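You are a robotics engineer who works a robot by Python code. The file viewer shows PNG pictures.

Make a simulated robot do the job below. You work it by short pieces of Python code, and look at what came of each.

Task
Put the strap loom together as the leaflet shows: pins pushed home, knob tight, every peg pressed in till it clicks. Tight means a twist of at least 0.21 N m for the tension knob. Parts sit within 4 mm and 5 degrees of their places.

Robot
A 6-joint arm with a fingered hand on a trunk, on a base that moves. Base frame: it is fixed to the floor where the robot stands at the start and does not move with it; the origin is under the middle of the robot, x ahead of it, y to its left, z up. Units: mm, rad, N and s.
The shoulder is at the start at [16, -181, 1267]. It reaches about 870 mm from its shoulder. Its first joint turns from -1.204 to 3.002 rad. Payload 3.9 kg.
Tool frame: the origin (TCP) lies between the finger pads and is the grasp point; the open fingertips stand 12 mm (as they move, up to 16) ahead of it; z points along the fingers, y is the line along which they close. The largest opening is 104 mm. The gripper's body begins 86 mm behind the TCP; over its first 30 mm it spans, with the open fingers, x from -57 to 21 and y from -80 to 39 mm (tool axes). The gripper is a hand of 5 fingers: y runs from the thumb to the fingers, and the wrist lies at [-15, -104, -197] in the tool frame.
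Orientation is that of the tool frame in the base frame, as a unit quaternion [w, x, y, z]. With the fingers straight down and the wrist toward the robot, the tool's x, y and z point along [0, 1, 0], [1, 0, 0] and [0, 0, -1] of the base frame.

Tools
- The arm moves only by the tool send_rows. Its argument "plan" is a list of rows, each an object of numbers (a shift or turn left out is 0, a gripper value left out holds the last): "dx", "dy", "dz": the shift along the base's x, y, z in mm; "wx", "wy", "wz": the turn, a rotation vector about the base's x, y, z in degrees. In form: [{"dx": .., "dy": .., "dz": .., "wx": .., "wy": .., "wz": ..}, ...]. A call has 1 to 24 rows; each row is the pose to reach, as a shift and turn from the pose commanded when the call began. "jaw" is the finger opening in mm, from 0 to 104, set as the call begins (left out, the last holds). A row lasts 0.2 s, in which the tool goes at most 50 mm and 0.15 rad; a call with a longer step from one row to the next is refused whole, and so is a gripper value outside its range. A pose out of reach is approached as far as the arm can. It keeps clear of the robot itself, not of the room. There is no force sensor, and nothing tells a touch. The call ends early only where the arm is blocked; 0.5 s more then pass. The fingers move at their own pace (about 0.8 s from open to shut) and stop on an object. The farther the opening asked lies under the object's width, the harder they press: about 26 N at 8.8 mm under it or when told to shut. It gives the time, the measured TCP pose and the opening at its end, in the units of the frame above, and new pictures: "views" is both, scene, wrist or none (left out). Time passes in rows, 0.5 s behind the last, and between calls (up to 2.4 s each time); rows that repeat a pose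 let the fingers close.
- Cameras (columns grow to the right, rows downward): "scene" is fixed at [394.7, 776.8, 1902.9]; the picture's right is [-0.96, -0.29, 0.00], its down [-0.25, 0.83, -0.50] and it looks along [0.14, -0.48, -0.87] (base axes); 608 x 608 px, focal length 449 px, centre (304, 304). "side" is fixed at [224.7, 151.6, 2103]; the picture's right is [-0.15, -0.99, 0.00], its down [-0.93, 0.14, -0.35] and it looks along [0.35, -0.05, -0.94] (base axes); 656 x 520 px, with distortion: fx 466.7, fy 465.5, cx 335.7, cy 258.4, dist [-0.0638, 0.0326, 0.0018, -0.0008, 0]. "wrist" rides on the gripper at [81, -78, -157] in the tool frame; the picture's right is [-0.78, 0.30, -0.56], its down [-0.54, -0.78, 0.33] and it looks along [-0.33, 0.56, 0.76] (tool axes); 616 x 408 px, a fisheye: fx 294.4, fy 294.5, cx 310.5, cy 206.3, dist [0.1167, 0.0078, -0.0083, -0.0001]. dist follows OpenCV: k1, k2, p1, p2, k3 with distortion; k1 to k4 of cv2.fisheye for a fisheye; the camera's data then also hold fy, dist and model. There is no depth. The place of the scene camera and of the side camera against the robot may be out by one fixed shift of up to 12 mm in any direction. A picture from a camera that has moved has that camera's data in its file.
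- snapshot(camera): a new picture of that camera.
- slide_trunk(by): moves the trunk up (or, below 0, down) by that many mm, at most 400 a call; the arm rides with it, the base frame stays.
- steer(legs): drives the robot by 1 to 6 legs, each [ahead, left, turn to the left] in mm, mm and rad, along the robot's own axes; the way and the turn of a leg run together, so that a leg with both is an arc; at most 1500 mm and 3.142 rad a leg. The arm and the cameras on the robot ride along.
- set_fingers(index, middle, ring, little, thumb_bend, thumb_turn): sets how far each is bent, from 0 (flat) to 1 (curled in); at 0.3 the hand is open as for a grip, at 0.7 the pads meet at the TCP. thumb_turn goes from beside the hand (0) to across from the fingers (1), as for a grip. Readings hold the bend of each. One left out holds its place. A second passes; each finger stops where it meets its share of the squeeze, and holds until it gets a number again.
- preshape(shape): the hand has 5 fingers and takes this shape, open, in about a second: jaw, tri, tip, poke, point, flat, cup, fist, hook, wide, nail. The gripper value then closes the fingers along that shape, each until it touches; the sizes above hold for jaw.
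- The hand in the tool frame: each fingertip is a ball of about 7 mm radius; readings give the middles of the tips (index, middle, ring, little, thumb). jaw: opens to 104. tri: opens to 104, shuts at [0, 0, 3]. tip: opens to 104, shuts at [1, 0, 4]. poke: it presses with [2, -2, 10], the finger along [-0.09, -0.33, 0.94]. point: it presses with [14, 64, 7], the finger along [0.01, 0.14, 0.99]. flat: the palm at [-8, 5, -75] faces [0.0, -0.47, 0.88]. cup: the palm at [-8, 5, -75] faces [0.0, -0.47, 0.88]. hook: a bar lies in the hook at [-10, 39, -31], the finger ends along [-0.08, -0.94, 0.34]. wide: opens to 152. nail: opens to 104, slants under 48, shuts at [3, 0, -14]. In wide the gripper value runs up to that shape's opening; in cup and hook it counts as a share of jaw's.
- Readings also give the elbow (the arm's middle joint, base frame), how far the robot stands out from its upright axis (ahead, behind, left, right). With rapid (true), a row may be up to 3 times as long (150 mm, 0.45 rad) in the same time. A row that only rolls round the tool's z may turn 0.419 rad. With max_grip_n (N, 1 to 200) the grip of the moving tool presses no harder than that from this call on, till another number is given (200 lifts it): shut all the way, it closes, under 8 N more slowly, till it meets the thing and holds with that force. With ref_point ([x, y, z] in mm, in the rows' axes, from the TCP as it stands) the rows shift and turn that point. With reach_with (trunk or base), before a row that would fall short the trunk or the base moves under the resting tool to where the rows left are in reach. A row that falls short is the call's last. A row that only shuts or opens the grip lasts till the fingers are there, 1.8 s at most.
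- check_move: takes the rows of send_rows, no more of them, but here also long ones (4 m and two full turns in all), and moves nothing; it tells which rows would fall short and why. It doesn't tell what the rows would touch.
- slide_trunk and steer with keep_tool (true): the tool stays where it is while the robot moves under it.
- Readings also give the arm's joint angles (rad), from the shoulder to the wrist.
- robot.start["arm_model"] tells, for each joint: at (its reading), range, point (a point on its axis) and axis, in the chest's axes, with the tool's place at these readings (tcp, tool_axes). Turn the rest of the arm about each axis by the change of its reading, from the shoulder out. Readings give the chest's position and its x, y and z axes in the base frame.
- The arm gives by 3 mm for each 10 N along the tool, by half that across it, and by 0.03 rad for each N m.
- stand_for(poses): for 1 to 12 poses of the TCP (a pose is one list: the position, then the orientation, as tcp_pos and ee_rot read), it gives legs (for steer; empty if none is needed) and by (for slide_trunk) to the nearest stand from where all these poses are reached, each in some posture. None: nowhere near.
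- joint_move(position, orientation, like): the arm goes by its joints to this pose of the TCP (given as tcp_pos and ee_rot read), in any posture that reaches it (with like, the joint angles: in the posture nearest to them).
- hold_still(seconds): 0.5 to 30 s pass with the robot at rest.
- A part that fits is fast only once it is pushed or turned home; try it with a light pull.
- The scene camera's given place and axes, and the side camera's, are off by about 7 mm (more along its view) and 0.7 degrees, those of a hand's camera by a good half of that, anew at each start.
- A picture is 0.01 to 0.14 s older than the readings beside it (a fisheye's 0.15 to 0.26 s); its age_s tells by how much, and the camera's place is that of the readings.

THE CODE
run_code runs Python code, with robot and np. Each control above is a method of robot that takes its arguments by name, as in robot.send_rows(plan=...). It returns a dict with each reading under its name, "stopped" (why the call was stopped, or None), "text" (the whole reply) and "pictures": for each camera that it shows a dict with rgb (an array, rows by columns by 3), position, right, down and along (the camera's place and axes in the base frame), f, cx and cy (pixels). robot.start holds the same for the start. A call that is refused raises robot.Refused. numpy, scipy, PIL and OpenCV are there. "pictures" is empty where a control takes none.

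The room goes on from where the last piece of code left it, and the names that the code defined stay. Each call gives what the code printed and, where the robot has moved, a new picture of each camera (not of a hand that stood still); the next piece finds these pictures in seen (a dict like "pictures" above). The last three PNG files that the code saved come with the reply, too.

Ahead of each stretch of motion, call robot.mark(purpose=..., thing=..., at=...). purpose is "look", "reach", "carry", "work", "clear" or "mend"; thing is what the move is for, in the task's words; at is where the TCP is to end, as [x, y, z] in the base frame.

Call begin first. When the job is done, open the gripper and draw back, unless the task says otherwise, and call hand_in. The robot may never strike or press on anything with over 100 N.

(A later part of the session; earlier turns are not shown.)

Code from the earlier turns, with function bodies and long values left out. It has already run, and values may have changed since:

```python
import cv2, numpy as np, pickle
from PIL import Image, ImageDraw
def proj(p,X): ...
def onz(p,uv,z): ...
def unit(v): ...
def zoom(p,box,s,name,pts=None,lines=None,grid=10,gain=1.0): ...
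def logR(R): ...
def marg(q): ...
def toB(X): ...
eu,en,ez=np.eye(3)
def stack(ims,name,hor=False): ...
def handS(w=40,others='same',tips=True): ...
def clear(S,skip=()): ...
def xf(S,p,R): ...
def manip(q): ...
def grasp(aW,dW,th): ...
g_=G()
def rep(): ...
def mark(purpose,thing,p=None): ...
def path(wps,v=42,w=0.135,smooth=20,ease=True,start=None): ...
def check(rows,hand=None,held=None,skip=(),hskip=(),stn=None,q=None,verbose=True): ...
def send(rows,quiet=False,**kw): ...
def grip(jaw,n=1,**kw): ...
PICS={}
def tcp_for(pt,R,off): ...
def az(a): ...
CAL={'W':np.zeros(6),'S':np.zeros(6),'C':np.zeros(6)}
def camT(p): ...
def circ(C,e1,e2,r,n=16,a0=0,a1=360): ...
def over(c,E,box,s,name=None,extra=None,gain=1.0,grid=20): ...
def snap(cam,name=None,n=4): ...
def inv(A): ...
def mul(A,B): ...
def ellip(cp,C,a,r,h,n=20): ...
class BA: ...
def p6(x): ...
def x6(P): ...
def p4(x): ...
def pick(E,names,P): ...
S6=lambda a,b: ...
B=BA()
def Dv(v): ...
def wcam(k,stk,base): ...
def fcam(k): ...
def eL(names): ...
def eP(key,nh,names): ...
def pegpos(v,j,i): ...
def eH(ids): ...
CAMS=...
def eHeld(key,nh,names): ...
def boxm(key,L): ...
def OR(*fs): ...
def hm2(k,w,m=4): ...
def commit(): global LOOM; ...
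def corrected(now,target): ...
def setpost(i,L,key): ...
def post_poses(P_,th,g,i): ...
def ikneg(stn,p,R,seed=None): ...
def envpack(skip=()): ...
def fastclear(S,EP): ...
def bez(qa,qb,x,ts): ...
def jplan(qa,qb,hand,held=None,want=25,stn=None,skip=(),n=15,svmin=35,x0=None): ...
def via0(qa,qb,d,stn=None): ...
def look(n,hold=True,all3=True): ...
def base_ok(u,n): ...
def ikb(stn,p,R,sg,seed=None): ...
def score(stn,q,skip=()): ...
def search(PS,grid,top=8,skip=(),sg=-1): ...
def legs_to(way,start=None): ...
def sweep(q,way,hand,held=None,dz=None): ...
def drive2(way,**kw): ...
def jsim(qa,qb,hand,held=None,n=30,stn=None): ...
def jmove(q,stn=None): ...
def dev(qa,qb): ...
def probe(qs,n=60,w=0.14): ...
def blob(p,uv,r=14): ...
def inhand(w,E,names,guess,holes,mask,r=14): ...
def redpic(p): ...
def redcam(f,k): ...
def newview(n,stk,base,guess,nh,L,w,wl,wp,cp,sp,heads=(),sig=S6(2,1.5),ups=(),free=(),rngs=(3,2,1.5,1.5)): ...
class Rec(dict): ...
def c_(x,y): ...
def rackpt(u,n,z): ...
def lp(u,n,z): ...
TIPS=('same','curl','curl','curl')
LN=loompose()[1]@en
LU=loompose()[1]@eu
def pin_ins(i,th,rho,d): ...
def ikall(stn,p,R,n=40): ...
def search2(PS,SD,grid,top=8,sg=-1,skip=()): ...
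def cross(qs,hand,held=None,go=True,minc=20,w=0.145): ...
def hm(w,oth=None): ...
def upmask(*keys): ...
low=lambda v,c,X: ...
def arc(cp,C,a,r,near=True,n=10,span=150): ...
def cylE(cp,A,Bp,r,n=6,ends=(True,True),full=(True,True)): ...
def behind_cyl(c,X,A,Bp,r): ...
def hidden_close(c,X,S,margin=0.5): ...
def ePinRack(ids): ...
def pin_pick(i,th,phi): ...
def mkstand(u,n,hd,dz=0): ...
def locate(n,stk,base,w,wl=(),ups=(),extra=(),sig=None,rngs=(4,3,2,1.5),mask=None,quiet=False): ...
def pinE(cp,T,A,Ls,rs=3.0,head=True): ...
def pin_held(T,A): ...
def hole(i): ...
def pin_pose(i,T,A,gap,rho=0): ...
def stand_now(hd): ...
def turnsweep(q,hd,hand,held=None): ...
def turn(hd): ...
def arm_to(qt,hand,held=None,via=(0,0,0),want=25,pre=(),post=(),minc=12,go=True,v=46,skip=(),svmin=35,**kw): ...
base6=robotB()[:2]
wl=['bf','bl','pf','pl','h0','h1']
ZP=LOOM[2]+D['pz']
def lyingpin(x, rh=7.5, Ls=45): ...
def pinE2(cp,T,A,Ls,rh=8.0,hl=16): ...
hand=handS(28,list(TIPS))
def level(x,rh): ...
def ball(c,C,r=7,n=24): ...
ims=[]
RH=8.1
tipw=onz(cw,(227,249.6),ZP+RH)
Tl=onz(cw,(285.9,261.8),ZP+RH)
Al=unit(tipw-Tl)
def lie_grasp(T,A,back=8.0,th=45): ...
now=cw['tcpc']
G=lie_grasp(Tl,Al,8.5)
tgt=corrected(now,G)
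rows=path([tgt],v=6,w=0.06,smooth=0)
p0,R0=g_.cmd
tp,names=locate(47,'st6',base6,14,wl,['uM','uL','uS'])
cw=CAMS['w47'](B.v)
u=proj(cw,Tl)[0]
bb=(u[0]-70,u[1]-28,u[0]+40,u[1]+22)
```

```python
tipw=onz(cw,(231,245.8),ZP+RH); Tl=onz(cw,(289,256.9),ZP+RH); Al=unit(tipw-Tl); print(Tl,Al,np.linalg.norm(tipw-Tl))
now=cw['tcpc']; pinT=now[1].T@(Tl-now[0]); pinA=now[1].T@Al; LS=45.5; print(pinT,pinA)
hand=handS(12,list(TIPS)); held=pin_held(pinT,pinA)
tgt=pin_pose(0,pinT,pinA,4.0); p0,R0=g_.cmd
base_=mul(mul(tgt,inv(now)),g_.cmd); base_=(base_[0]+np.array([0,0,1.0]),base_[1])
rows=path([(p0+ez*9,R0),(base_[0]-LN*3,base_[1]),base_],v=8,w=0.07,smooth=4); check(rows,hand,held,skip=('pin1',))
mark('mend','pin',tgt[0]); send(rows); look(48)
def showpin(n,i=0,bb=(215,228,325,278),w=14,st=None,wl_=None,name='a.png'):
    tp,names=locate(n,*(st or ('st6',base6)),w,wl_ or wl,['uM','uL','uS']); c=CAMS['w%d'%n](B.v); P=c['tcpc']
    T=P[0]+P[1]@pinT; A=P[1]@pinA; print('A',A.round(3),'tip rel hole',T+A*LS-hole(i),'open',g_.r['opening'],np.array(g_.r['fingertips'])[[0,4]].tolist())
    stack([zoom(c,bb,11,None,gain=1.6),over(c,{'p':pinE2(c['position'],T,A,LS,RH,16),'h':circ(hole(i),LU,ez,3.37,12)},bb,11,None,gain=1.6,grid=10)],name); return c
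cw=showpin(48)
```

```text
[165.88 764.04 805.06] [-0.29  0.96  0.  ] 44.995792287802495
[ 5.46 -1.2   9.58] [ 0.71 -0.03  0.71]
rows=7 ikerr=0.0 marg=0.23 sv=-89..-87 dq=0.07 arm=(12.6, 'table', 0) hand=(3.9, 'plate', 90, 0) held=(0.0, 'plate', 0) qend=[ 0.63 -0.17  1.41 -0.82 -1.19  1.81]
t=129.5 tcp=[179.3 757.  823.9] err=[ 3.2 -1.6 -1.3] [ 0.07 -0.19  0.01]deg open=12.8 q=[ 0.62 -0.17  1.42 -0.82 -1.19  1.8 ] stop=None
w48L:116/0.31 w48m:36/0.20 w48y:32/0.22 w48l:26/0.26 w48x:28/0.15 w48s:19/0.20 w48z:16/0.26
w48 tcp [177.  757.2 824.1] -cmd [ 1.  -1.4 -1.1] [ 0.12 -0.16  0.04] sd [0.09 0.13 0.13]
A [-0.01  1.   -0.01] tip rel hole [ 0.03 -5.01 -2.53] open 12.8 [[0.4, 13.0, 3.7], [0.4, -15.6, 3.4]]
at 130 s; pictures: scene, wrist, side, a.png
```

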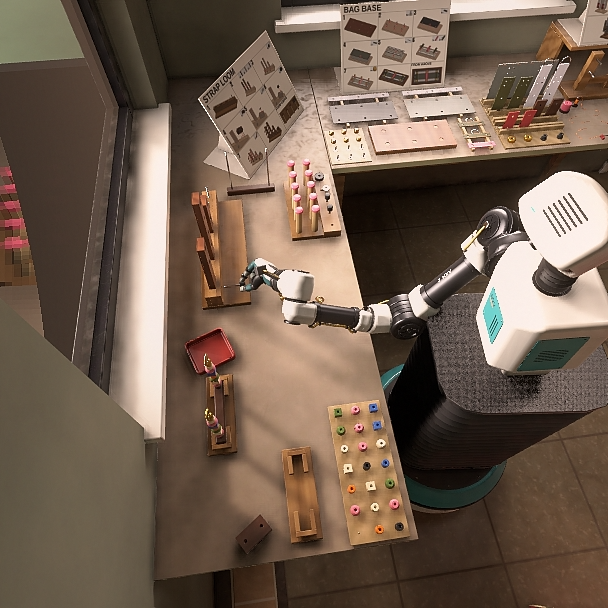

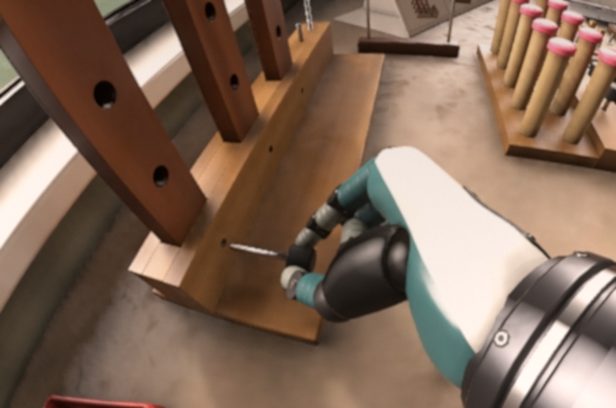

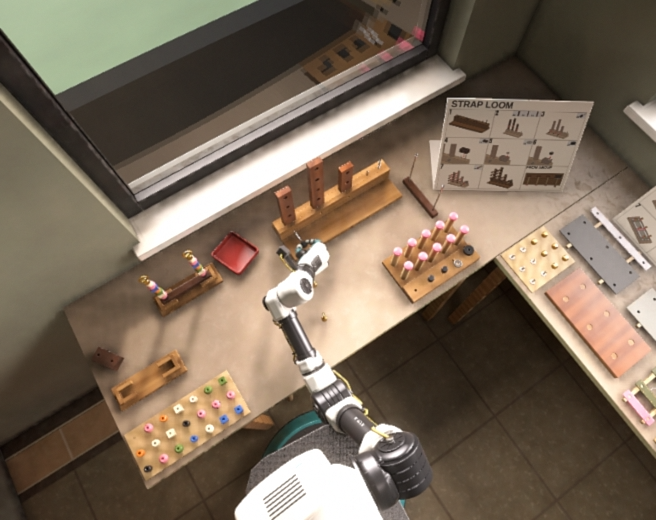

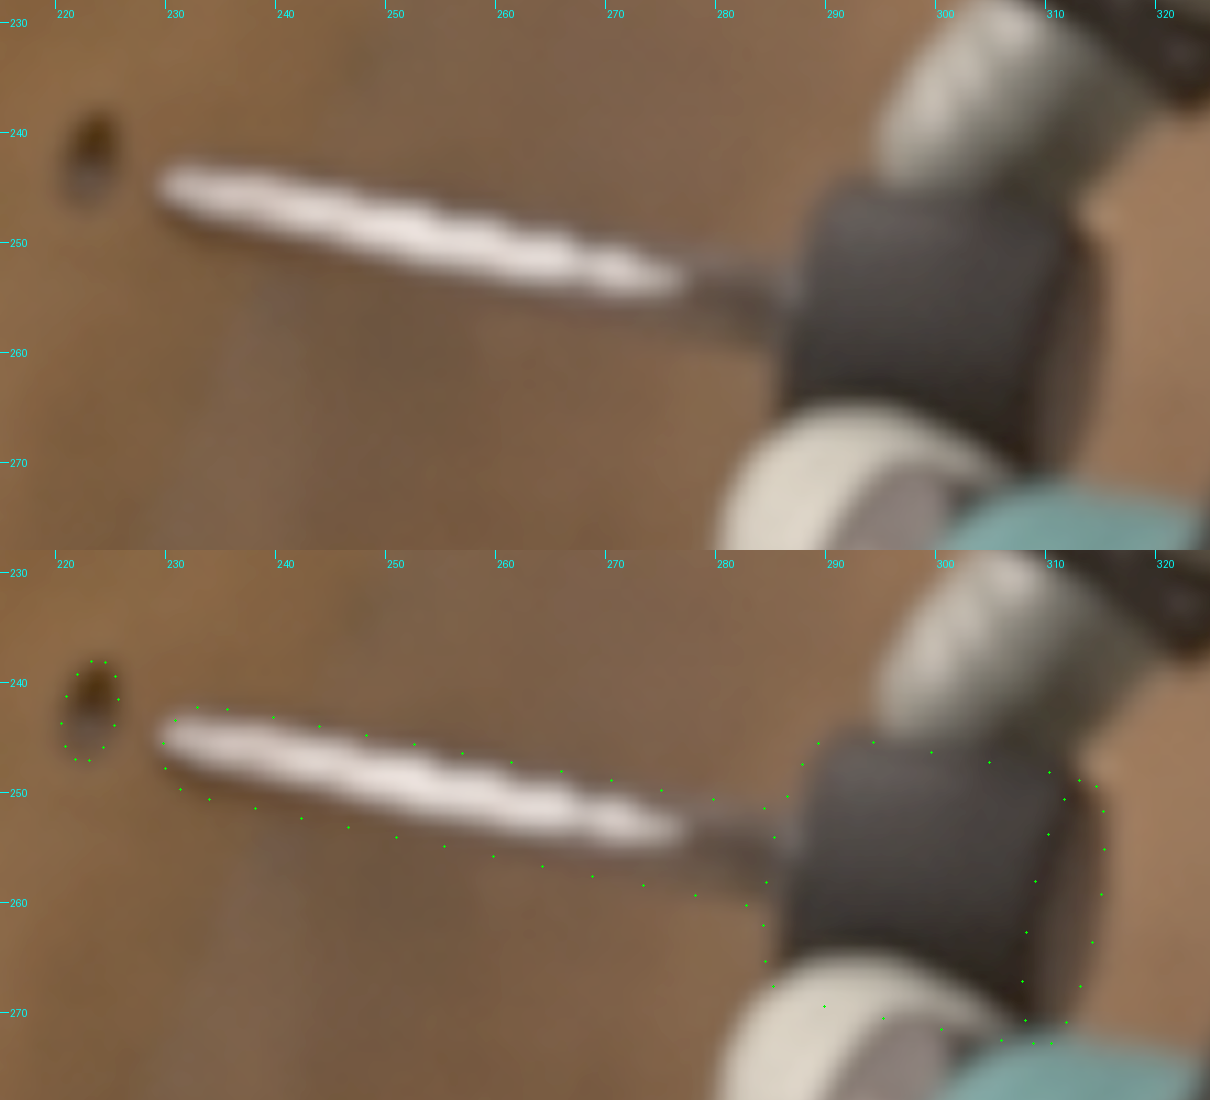

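```python
LS=46.2; p0,R0=g_.cmd
send([(p0+np.array([0,1.5,2.0]),R0),(p0+np.array([0,3.0,2.5]),R0)]); look(49); cw=showpin(49)
```

```text
t=130.7 tcp=[179.2 761.1 827.2] err=[ 3.2 -0.5 -0.5] [ 0.09 -0.13  0.16]deg open=12.8 q=[ 0.64 -0.17  1.41 -0.82 -1.19  1.8 ] stop=None
w49L:110/0.28 w49m:38/0.09 w49y:32/0.21 w49l:28/0.25 w49x:32/0.14 w49s:19/0.22 w49z:16/0.14
w49 tcp [176.9 760.5 827.2] -cmd [ 0.9 -1.1 -0.4] [ 0.1  -0.15  0.11] sd [0.09 0.13 0.13]
A [-0.01  1.   -0.01] tip rel hole [-0.19 -1.04  0.56] open 12.8 [[0.4, 13.0, 3.7], [0.4, -15.6, 3.4]]
at 131 s; pictures: scene, wrist, side, a.png
```

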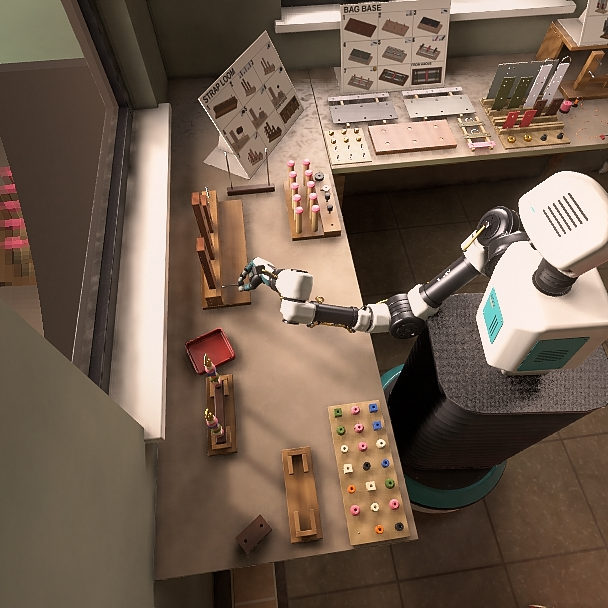

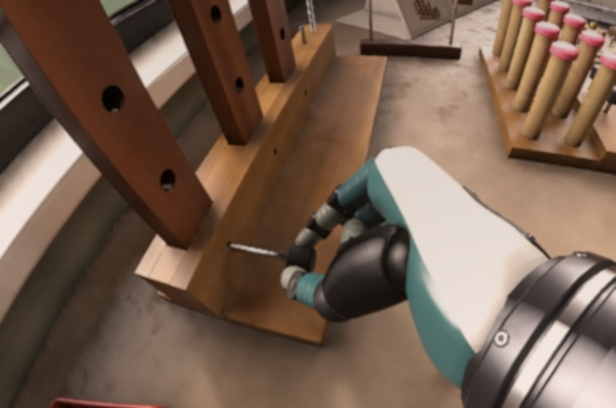

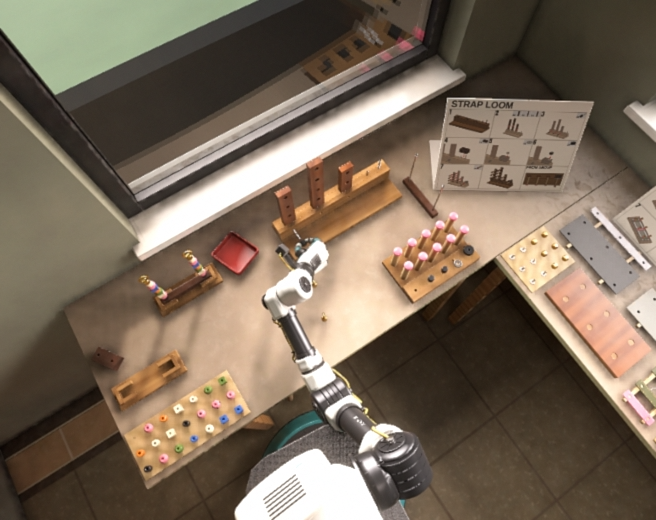

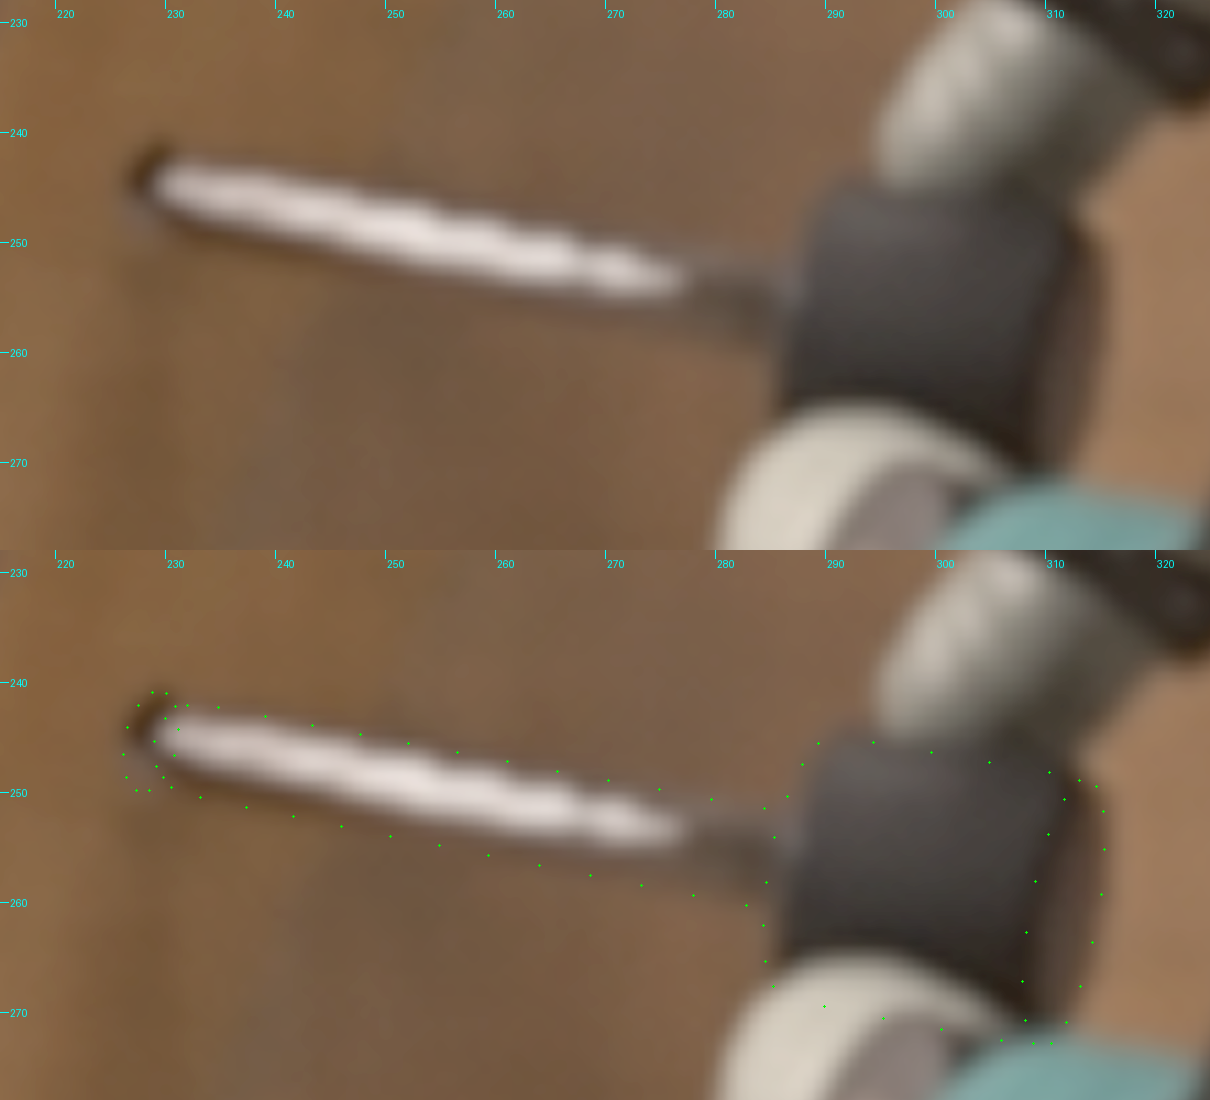

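```python
p0,R0=g_.cmd; mark('work','pin',p0+LN*46)
send([(p0+LN*2,R0),(p0+LN*3.5,R0)]); look(50,all3=False); cw=showpin(50)
```

```text
t=132.1 tcp=[178.5 763.8 826.3] err=[ 2.5 -1.4 -1.4] [ 0.11 -0.25  0.14]deg open=12.5 q=[ 0.64 -0.17  1.4  -0.82 -1.19  1.81] stop=None
w50L:111/0.34 w50m:38/0.13 w50y:32/0.20 w50l:28/0.28 w50x:31/0.09 w50s:19/0.18 w50z:16/0.30
w50 tcp [176.3 763.1 827.1] -cmd [ 0.3 -2.  -0.5] [ 0.07 -0.2   0.04] sd [0.1  0.13 0.12]
A [-0.01  1.   -0.01] tip rel hole [-0.74  1.55  0.43] open 10.2 [[0.5, 12.6, 3.8], [0.6, -15.4, 3.0]]
at 133 s; pictures: scene, wrist, side, a.png
```

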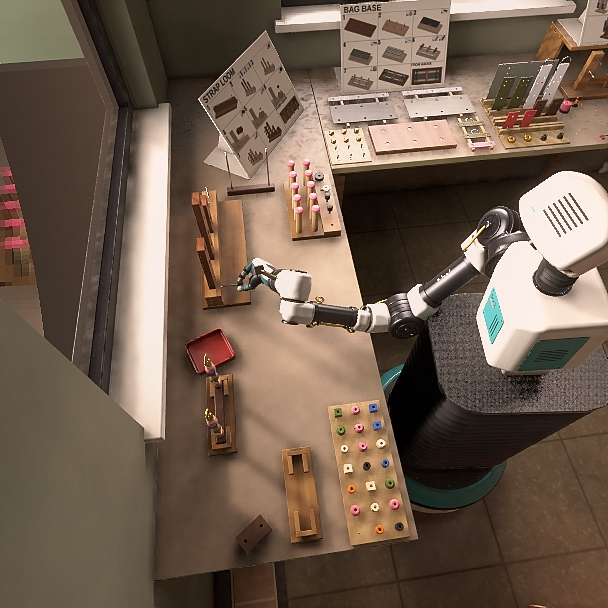

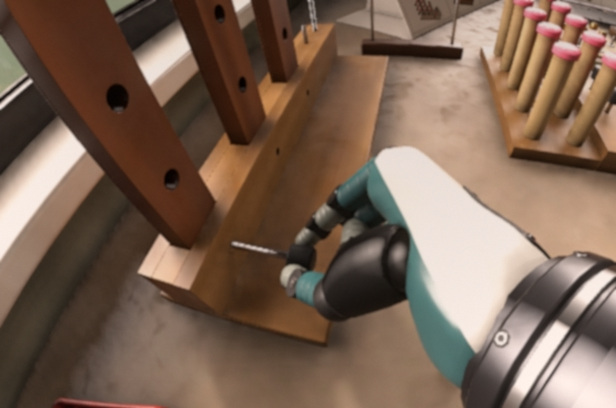

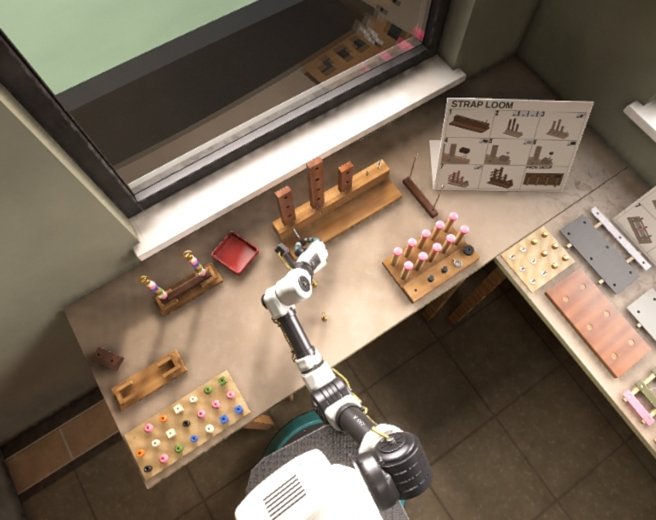

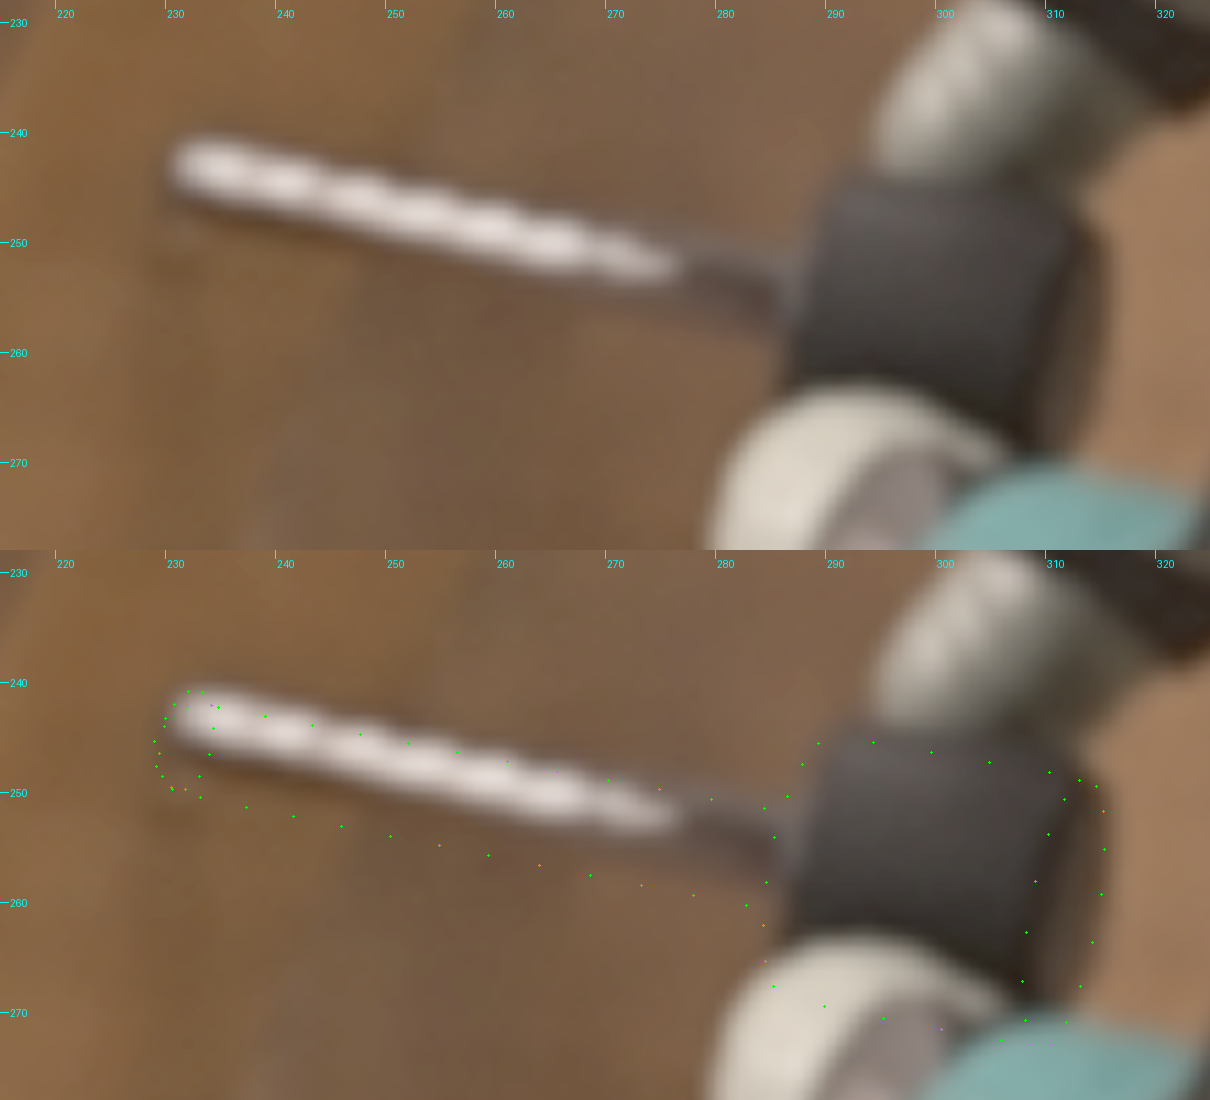

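```python
p0,R0=g_.cmd; c_=np.array([1.1,0,0.2])
send([(p0+c_+LN*0.5,R0),(p0+c_+LN*2.5,R0),(p0+c_+LN*4.5,R0)]); look(51,all3=False); cw=showpin(51)
```

```text
t=133.5 tcp=[179.  767.1 824.4] err=[ 2.  -2.5 -3.5] [-0.03 -0.17  0.02]deg open=9.8 q=[ 0.66 -0.17  1.38 -0.82 -1.19  1.81] stop=None
w51L:112/0.29 w51m:37/0.14 w51y:32/0.19 w51l:27/0.29 w51x:30/0.11 w51s:18/0.20 w51z:16/0.13
w51 tcp [178.2 767.3 827. ] -cmd [ 1.2 -2.3 -0.9] [ 0.01 -0.22  0.05] sd [0.09 0.13 0.12]
A [-0.01  1.   -0.01] tip rel hole [1.19 5.76 0.22] open 9.9 [[0.5, 12.2, 4.2], [-0.1, -14.2, 2.8]]
at 134 s; pictures: scene, wrist, side, a.png
```

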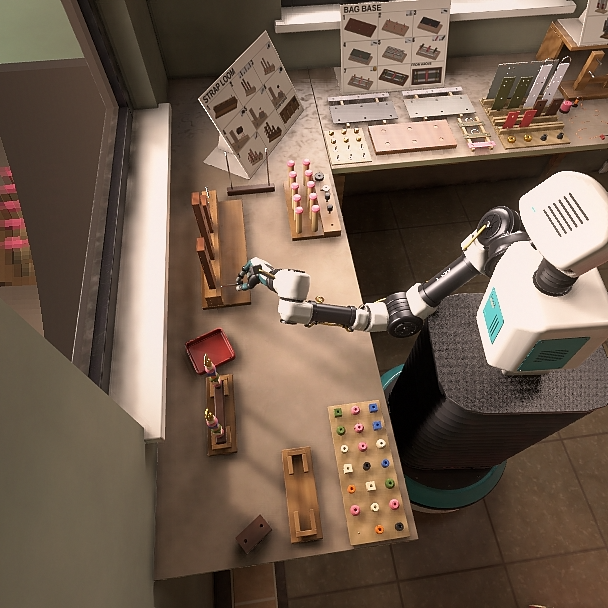

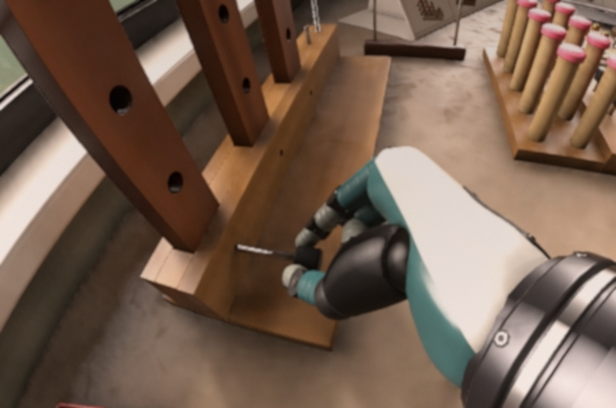

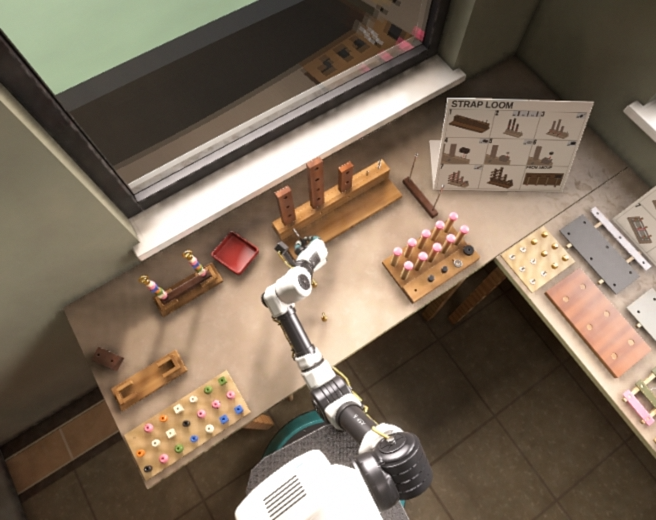

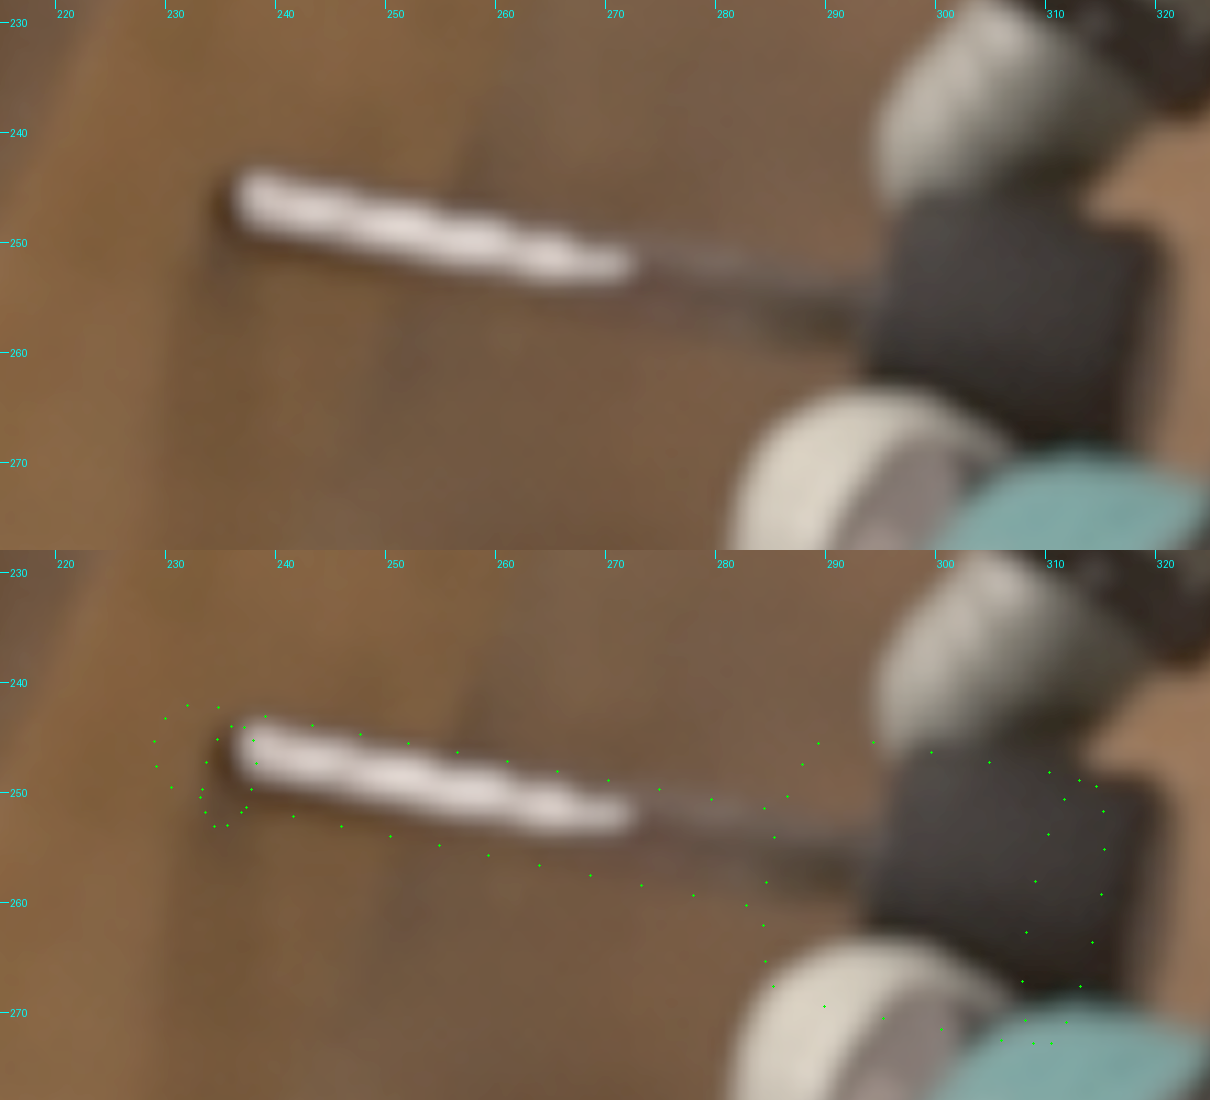

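```python
from scipy.signal import fftconvolve
def sharp(p,sig=0.95,it=12):
    im=(p['rgb'].astype(np.float32)/255)**2.0+1e-3; est=im.copy()
    for i in range(it): est=est*cv2.GaussianBlur(im/cv2.GaussianBlur(est,(0,0),sig),(0,0),sig)
    return (255*np.clip(est,0,1)**0.5).astype(np.uint8)
snap('wrist','w51b',n=16)
ims=[]
for k in ['w39','w40','w41','w48','w49','w50','w51b','w45']:
    ims.append(zoom(sharp(PICS[k]),(218,234,250,260),12,None,gain=1.3,grid=5))
o=Image.new('RGB',(384*4,312*2))
for i,im in enumerate(ims): o.paste(im,(384*(i%4),312*(i//4)))
o.save('a.png')
snap('scene','c51',n=8); snap('side','s51',n=8)
stack([zoom(PICS[k],(212,275,252,297),15,None,gain=1.3) for k in ('c48','c49','c51')]+[zoom(PICS[k],(284,222,324,244),15,None,gain=1.3) for k in ('s49','s51')],'b.png')
```

```text
at 134 s; pictures: a.png, b.png
```

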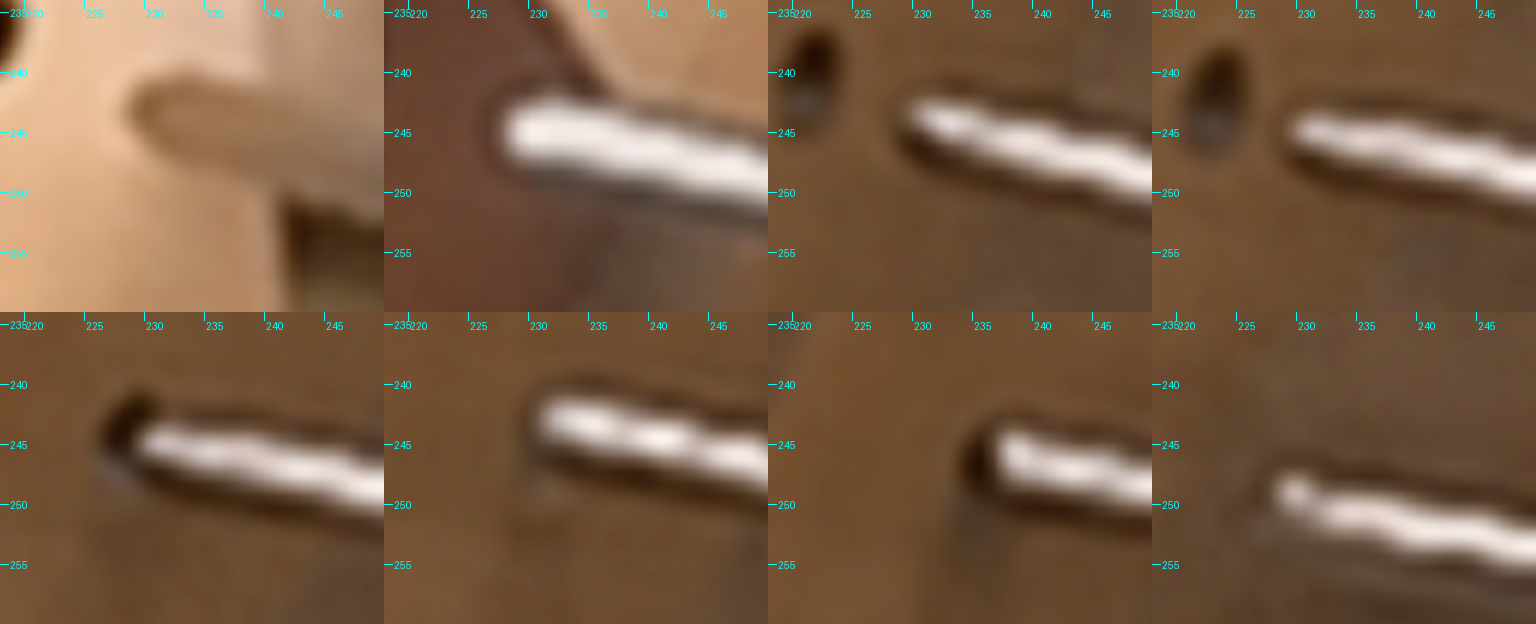

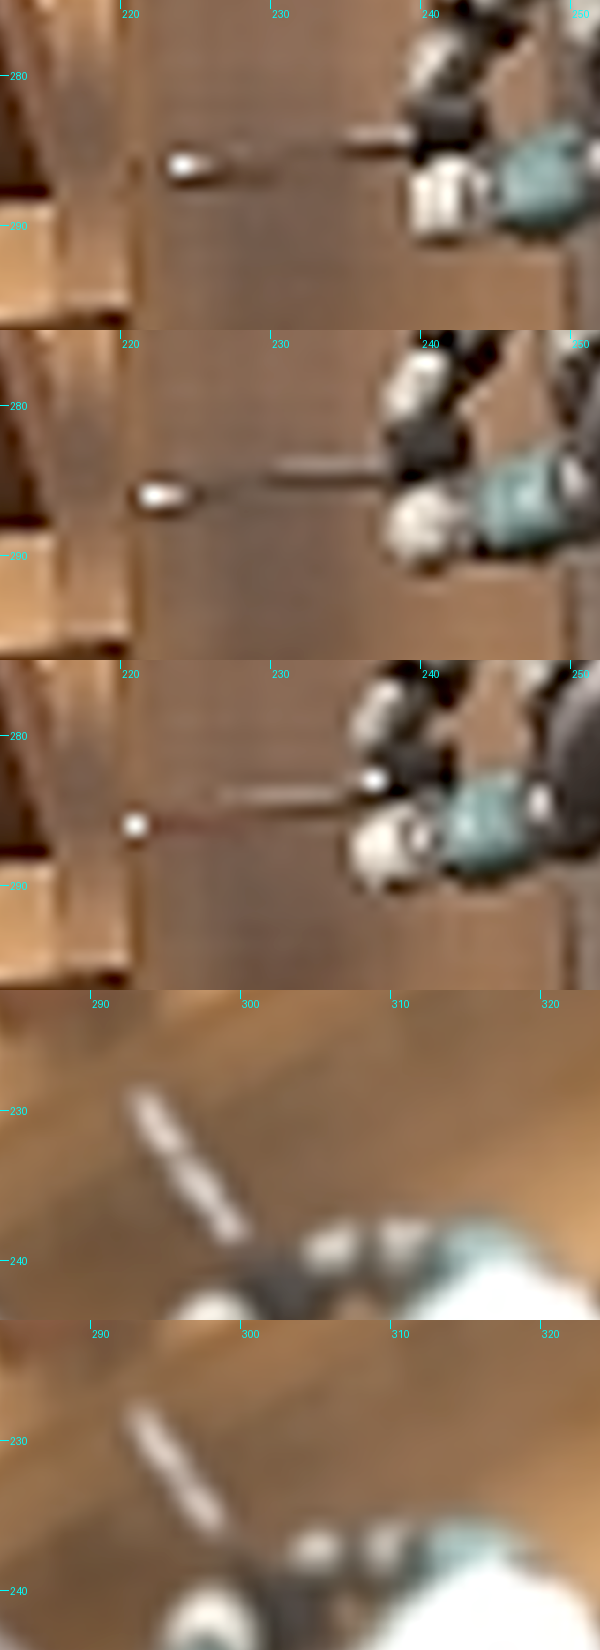

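```python
p0,R0=g_.cmd; mark('mend','pin',p0-LN*4)
send([(p0-LN*3,R0),(p0-LN*5+np.array([-1.0,0,0.8]),R0),(p0-LN*5+np.array([-1.8,0,1.6]),R0)]); look(52); cw=showpin(52)
ims=[zoom(sharp(PICS[k]),(220,232,330,272),11,None,gain=1.3,grid=5) for k in ['w48','w51b','w52']]; stack(ims,'b.png')
```

```text
t=135.1 tcp=[176.7 764.4 829.2] err=[ 1.4 -0.2 -0.3] [ 0.13 -0.14  0.18]deg open=12.0 q=[ 0.65 -0.18  1.4  -0.82 -1.2   1.8 ] stop=None
w52L:113/0.32 w52m:38/0.12 w52y:32/0.21 w52l:28/0.25 w52x:32/0.15 w52s:19/0.15 w52z:16/0.17
w52 tcp [175.1 764.4 829.2] -cmd [-0.1 -0.3 -0.3] [ 0.09 -0.17  0.07] sd [0.1  0.13 0.13]
A [-0.01  1.   -0.01] tip rel hole [-1.92  2.8   2.49] open 12.1 [[-0.2, 13.1, 3.9], [2.4, -14.4, 2.9]]
at 136 s; pictures: scene, wrist, side, a.png, b.png
```

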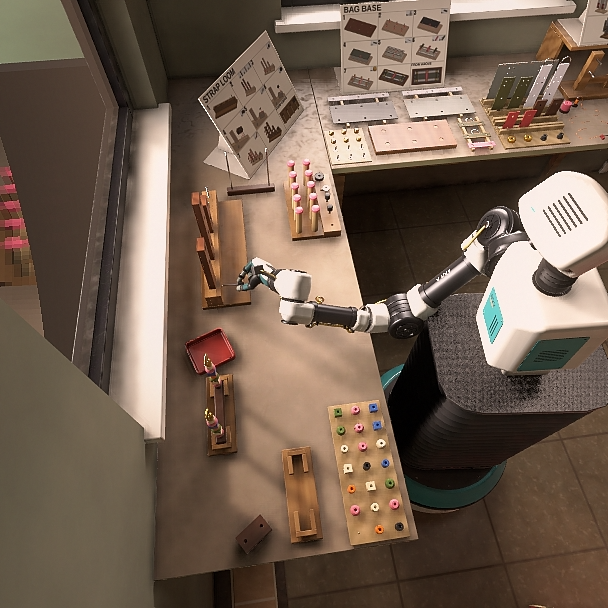

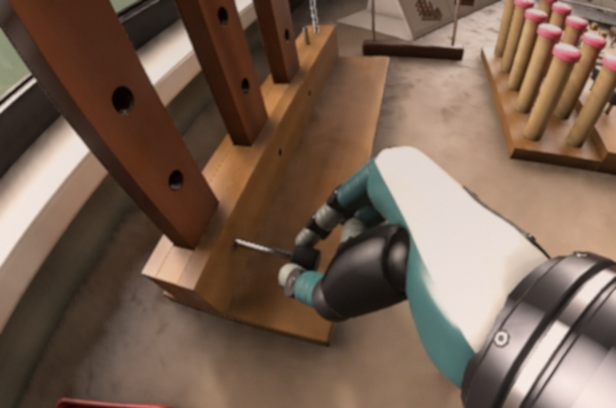

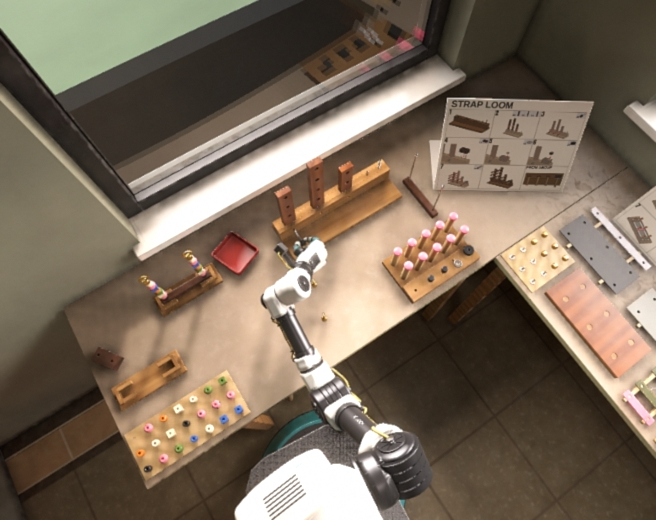

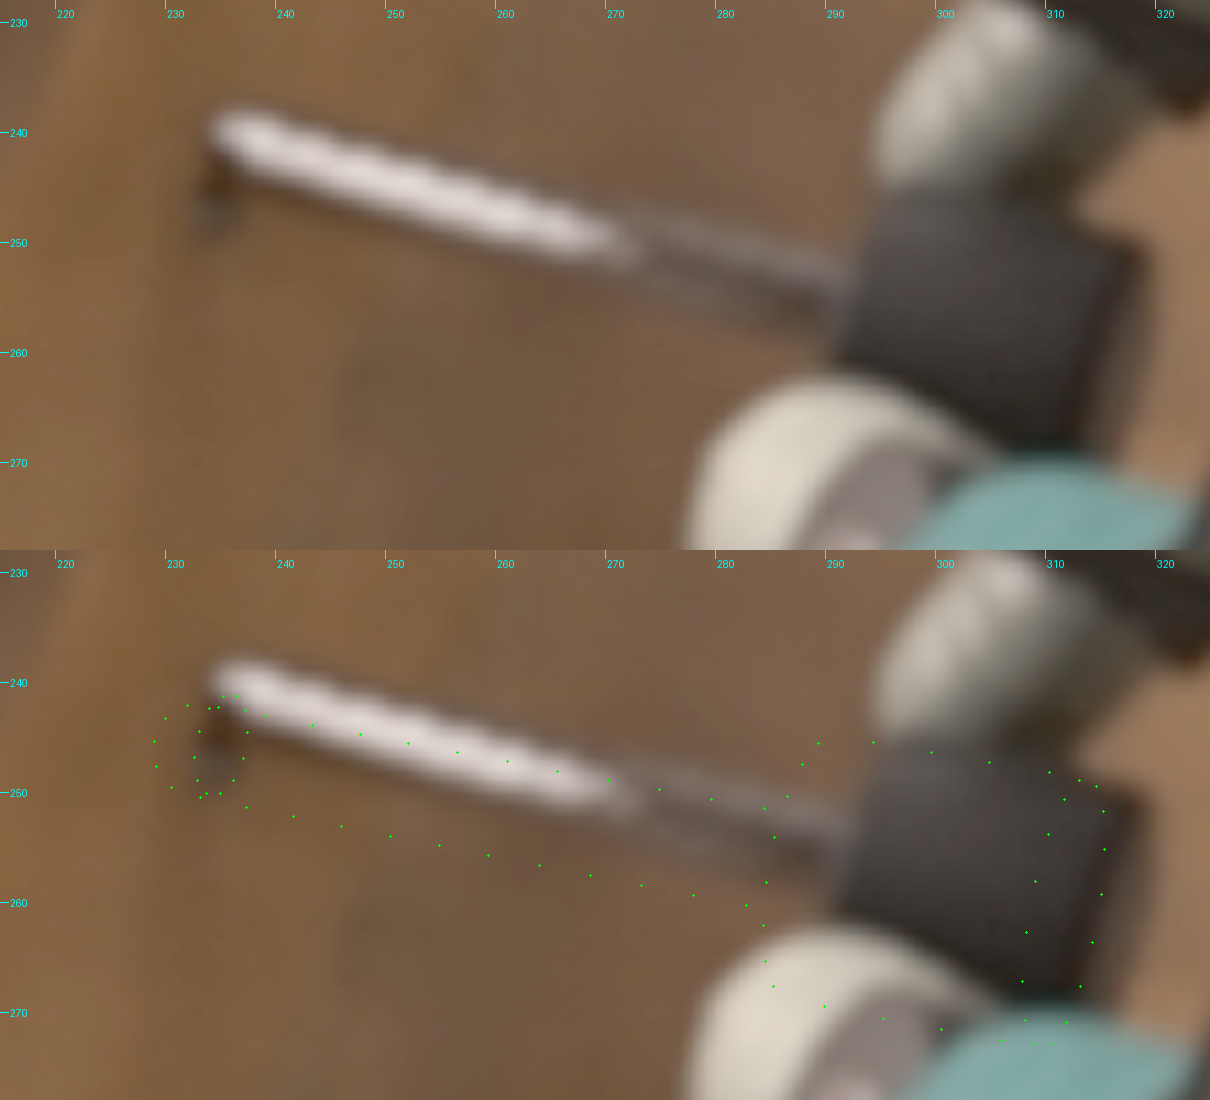

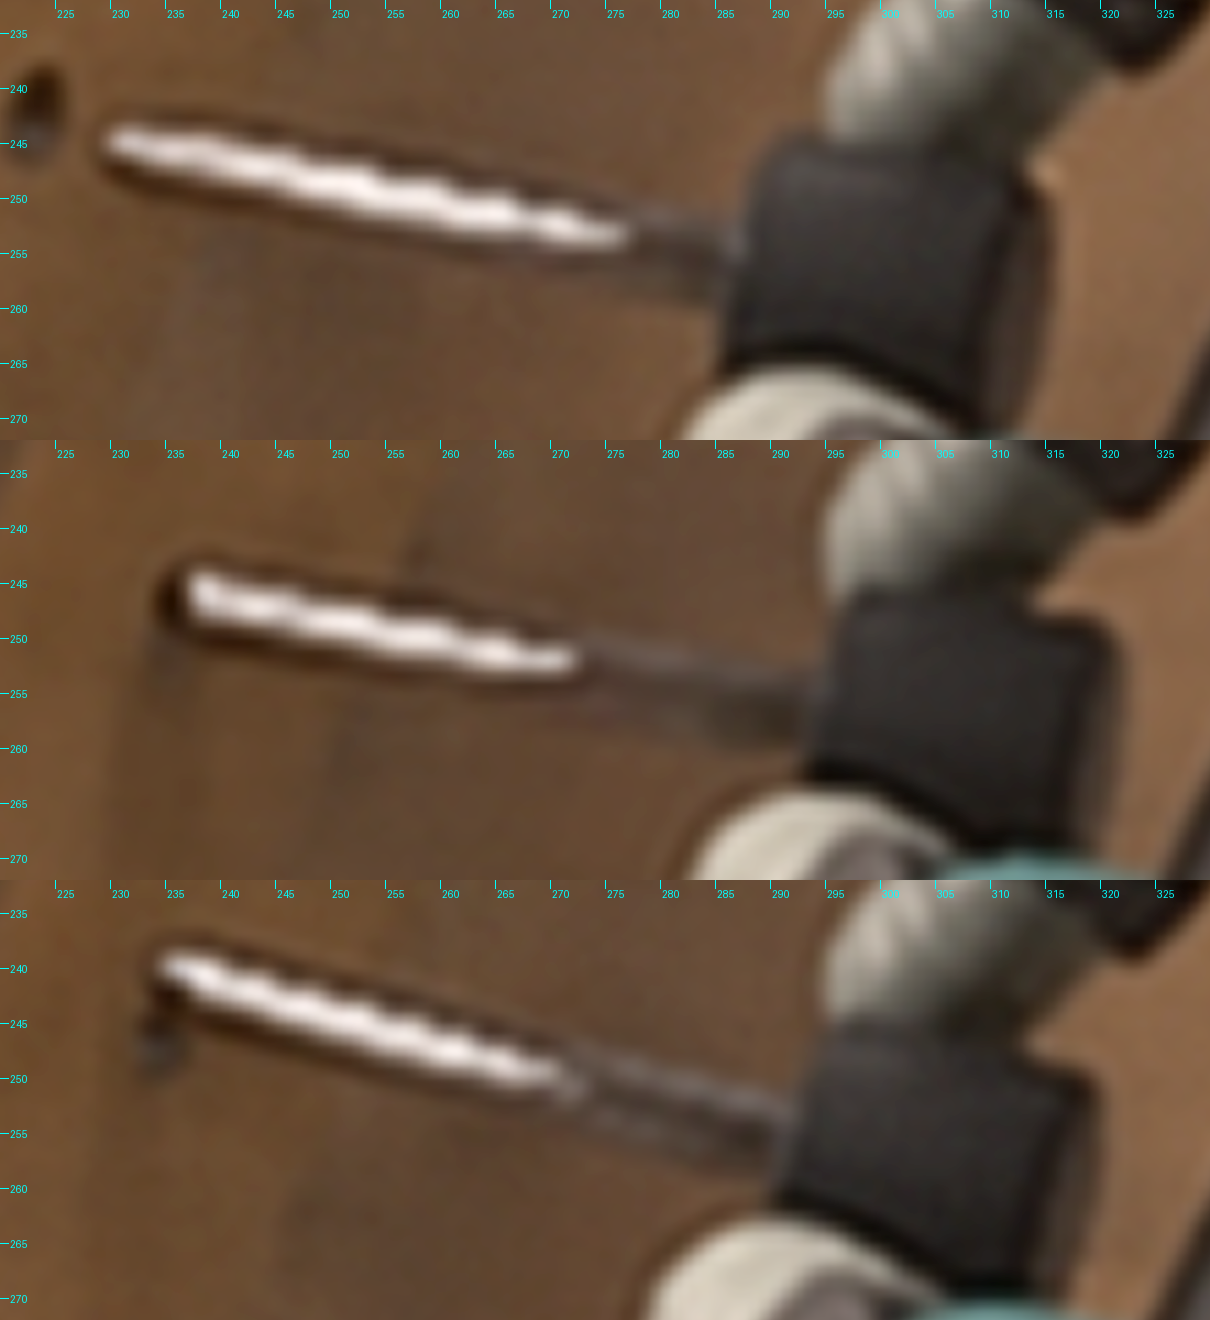

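```python
TRI=['same','same','curl','curl']
def hand_tri(w):
    S=handS(w,TRI).copy(); return S
htri=hand_tri(28)
def tri_grasp(T,A,th,back=9.8,up=0.0):
    d=unit(-ez-A*(-ez@A)); R=grasp(A,d,th); return tcp_for(T-A*back-d*up,R,[0.5,-0.3,3.4]),R
Tp=np.array([hole(0)[0]+0.6,hole(0)[1]-55,ZP+RH])
for th in (66,72,76,80):
    G=tri_grasp(Tp,LN,th,up=1.0); q,e=g_.stn.ik(*G,g_.q); print(th,e,q,marg(q).round(2),round(manip(q)),clear(g_.stn.arm(q)),clear(xf(htri,*G),('pin1',)))
    for d in (0,30,38):
        G=tri_grasp(hole(0)-LN*(46-d),LN,th); q,e=g_.stn.ik(*G,q); print('   ',d,round(e,2),q,marg(q).round(2),round(manip(q)),clear(g_.stn.arm(q)),clear(xf(hand_tri(12),*G),('pin1',)))
print(g_.r['elbow'],toB(g_.r['elbow']))
```

```text
66 0.0010841704523312558 [ 0.79 -0.16  1.24 -0.76 -1.46  1.58] 0.24 -102 (47.7, 'table', 13) (-3.3, 'plate', 93)
    0 0.0 [ 0.84 -0.16  1.21 -0.75 -1.49  1.57] 0.24 -101 (54.4, 'table', 13) (13.9, 'plate', 93)
    30 0.01 [ 0.93 -0.15  1.03 -0.75 -1.43  1.64] 0.25 -90 (73.9, 'ring2', 17) (13.5, 'beam', 92)
    38 0.0 [ 0.96 -0.15  0.98 -0.75 -1.41  1.66] 0.25 -86 (75.2, 'ring2', 17) (5.5, 'beam', 92)
72 0.009113676207845386 [ 0.86 -0.15  1.14 -0.75 -1.54  1.54] 0.25 -97 (58.1, 'table', 13) (-2.2, 'plate', 93)
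    0 0.0 [ 0.91 -0.15  1.11 -0.75 -1.55  1.54] 0.25 -95 (68.1, 'table', 13) (15.0, 'plate', 93)
    30 0.03 [ 1.01 -0.15  0.92 -0.74 -1.49  1.61] 0.26 -80 (81.9, 'ring2', 17) (13.3, 'beam', 92)
    38 0.0 [ 1.04 -0.14  0.86 -0.73 -1.47  1.63] 0.26 -75 (85.1, 'ring2', 17) (5.3, 'beam', 92)
76 0.03007164034781806 [ 0.91 -0.15  1.07 -0.75 -1.58  1.52] 0.25 -92 (68.0, 'table', 13) (-1.5, 'plate', 93)
    0 0.0 [ 0.96 -0.15  1.04 -0.74 -1.59  1.52] 0.25 -89 (79.1, 'ring2', 17) (15.7, 'plate', 93)
    30 0.04 [ 1.07 -0.14  0.82 -0.73 -1.52  1.59] 0.26 -71 (84.1, 'upM', 32) (13.3, 'beam', 92)
    38 0.0 [ 1.11 -0.14  0.75 -0.73 -1.5   1.62] 0.26 -65 (77.6, 'upM', 32) (5.3, 'beam', 92)
80 2.57335828436879e-05 [ 0.96 -0.15  0.99 -0.74 -1.61  1.5 ] 0.25 -85 (75.2, 'ring2', 17) (-0.7, 'plate', 93)
    0 0.0 [ 1.01 -0.15  0.95 -0.74 -1.62  1.5 ] 0.25 -82 (84.2, 'ring2', 17) (16.5, 'plate', 93)
    30 0.0 [ 1.13 -0.14  0.71 -0.72 -1.54  1.59] 0.26 -61 (73.4, 'upM', 32) (13.2, 'beam', 92)
    38 0.0 [ 1.18 -0.14  0.63 -0.72 -1.51  1.62] 0.26 -53 (67.2, 'upM', 32) (5.2, 'beam', 92)
[310.0, 135.7, 851.3] [  4.41 338.37 851.3 ]
at 136 s; pictures: none, as the robot has not moved
```

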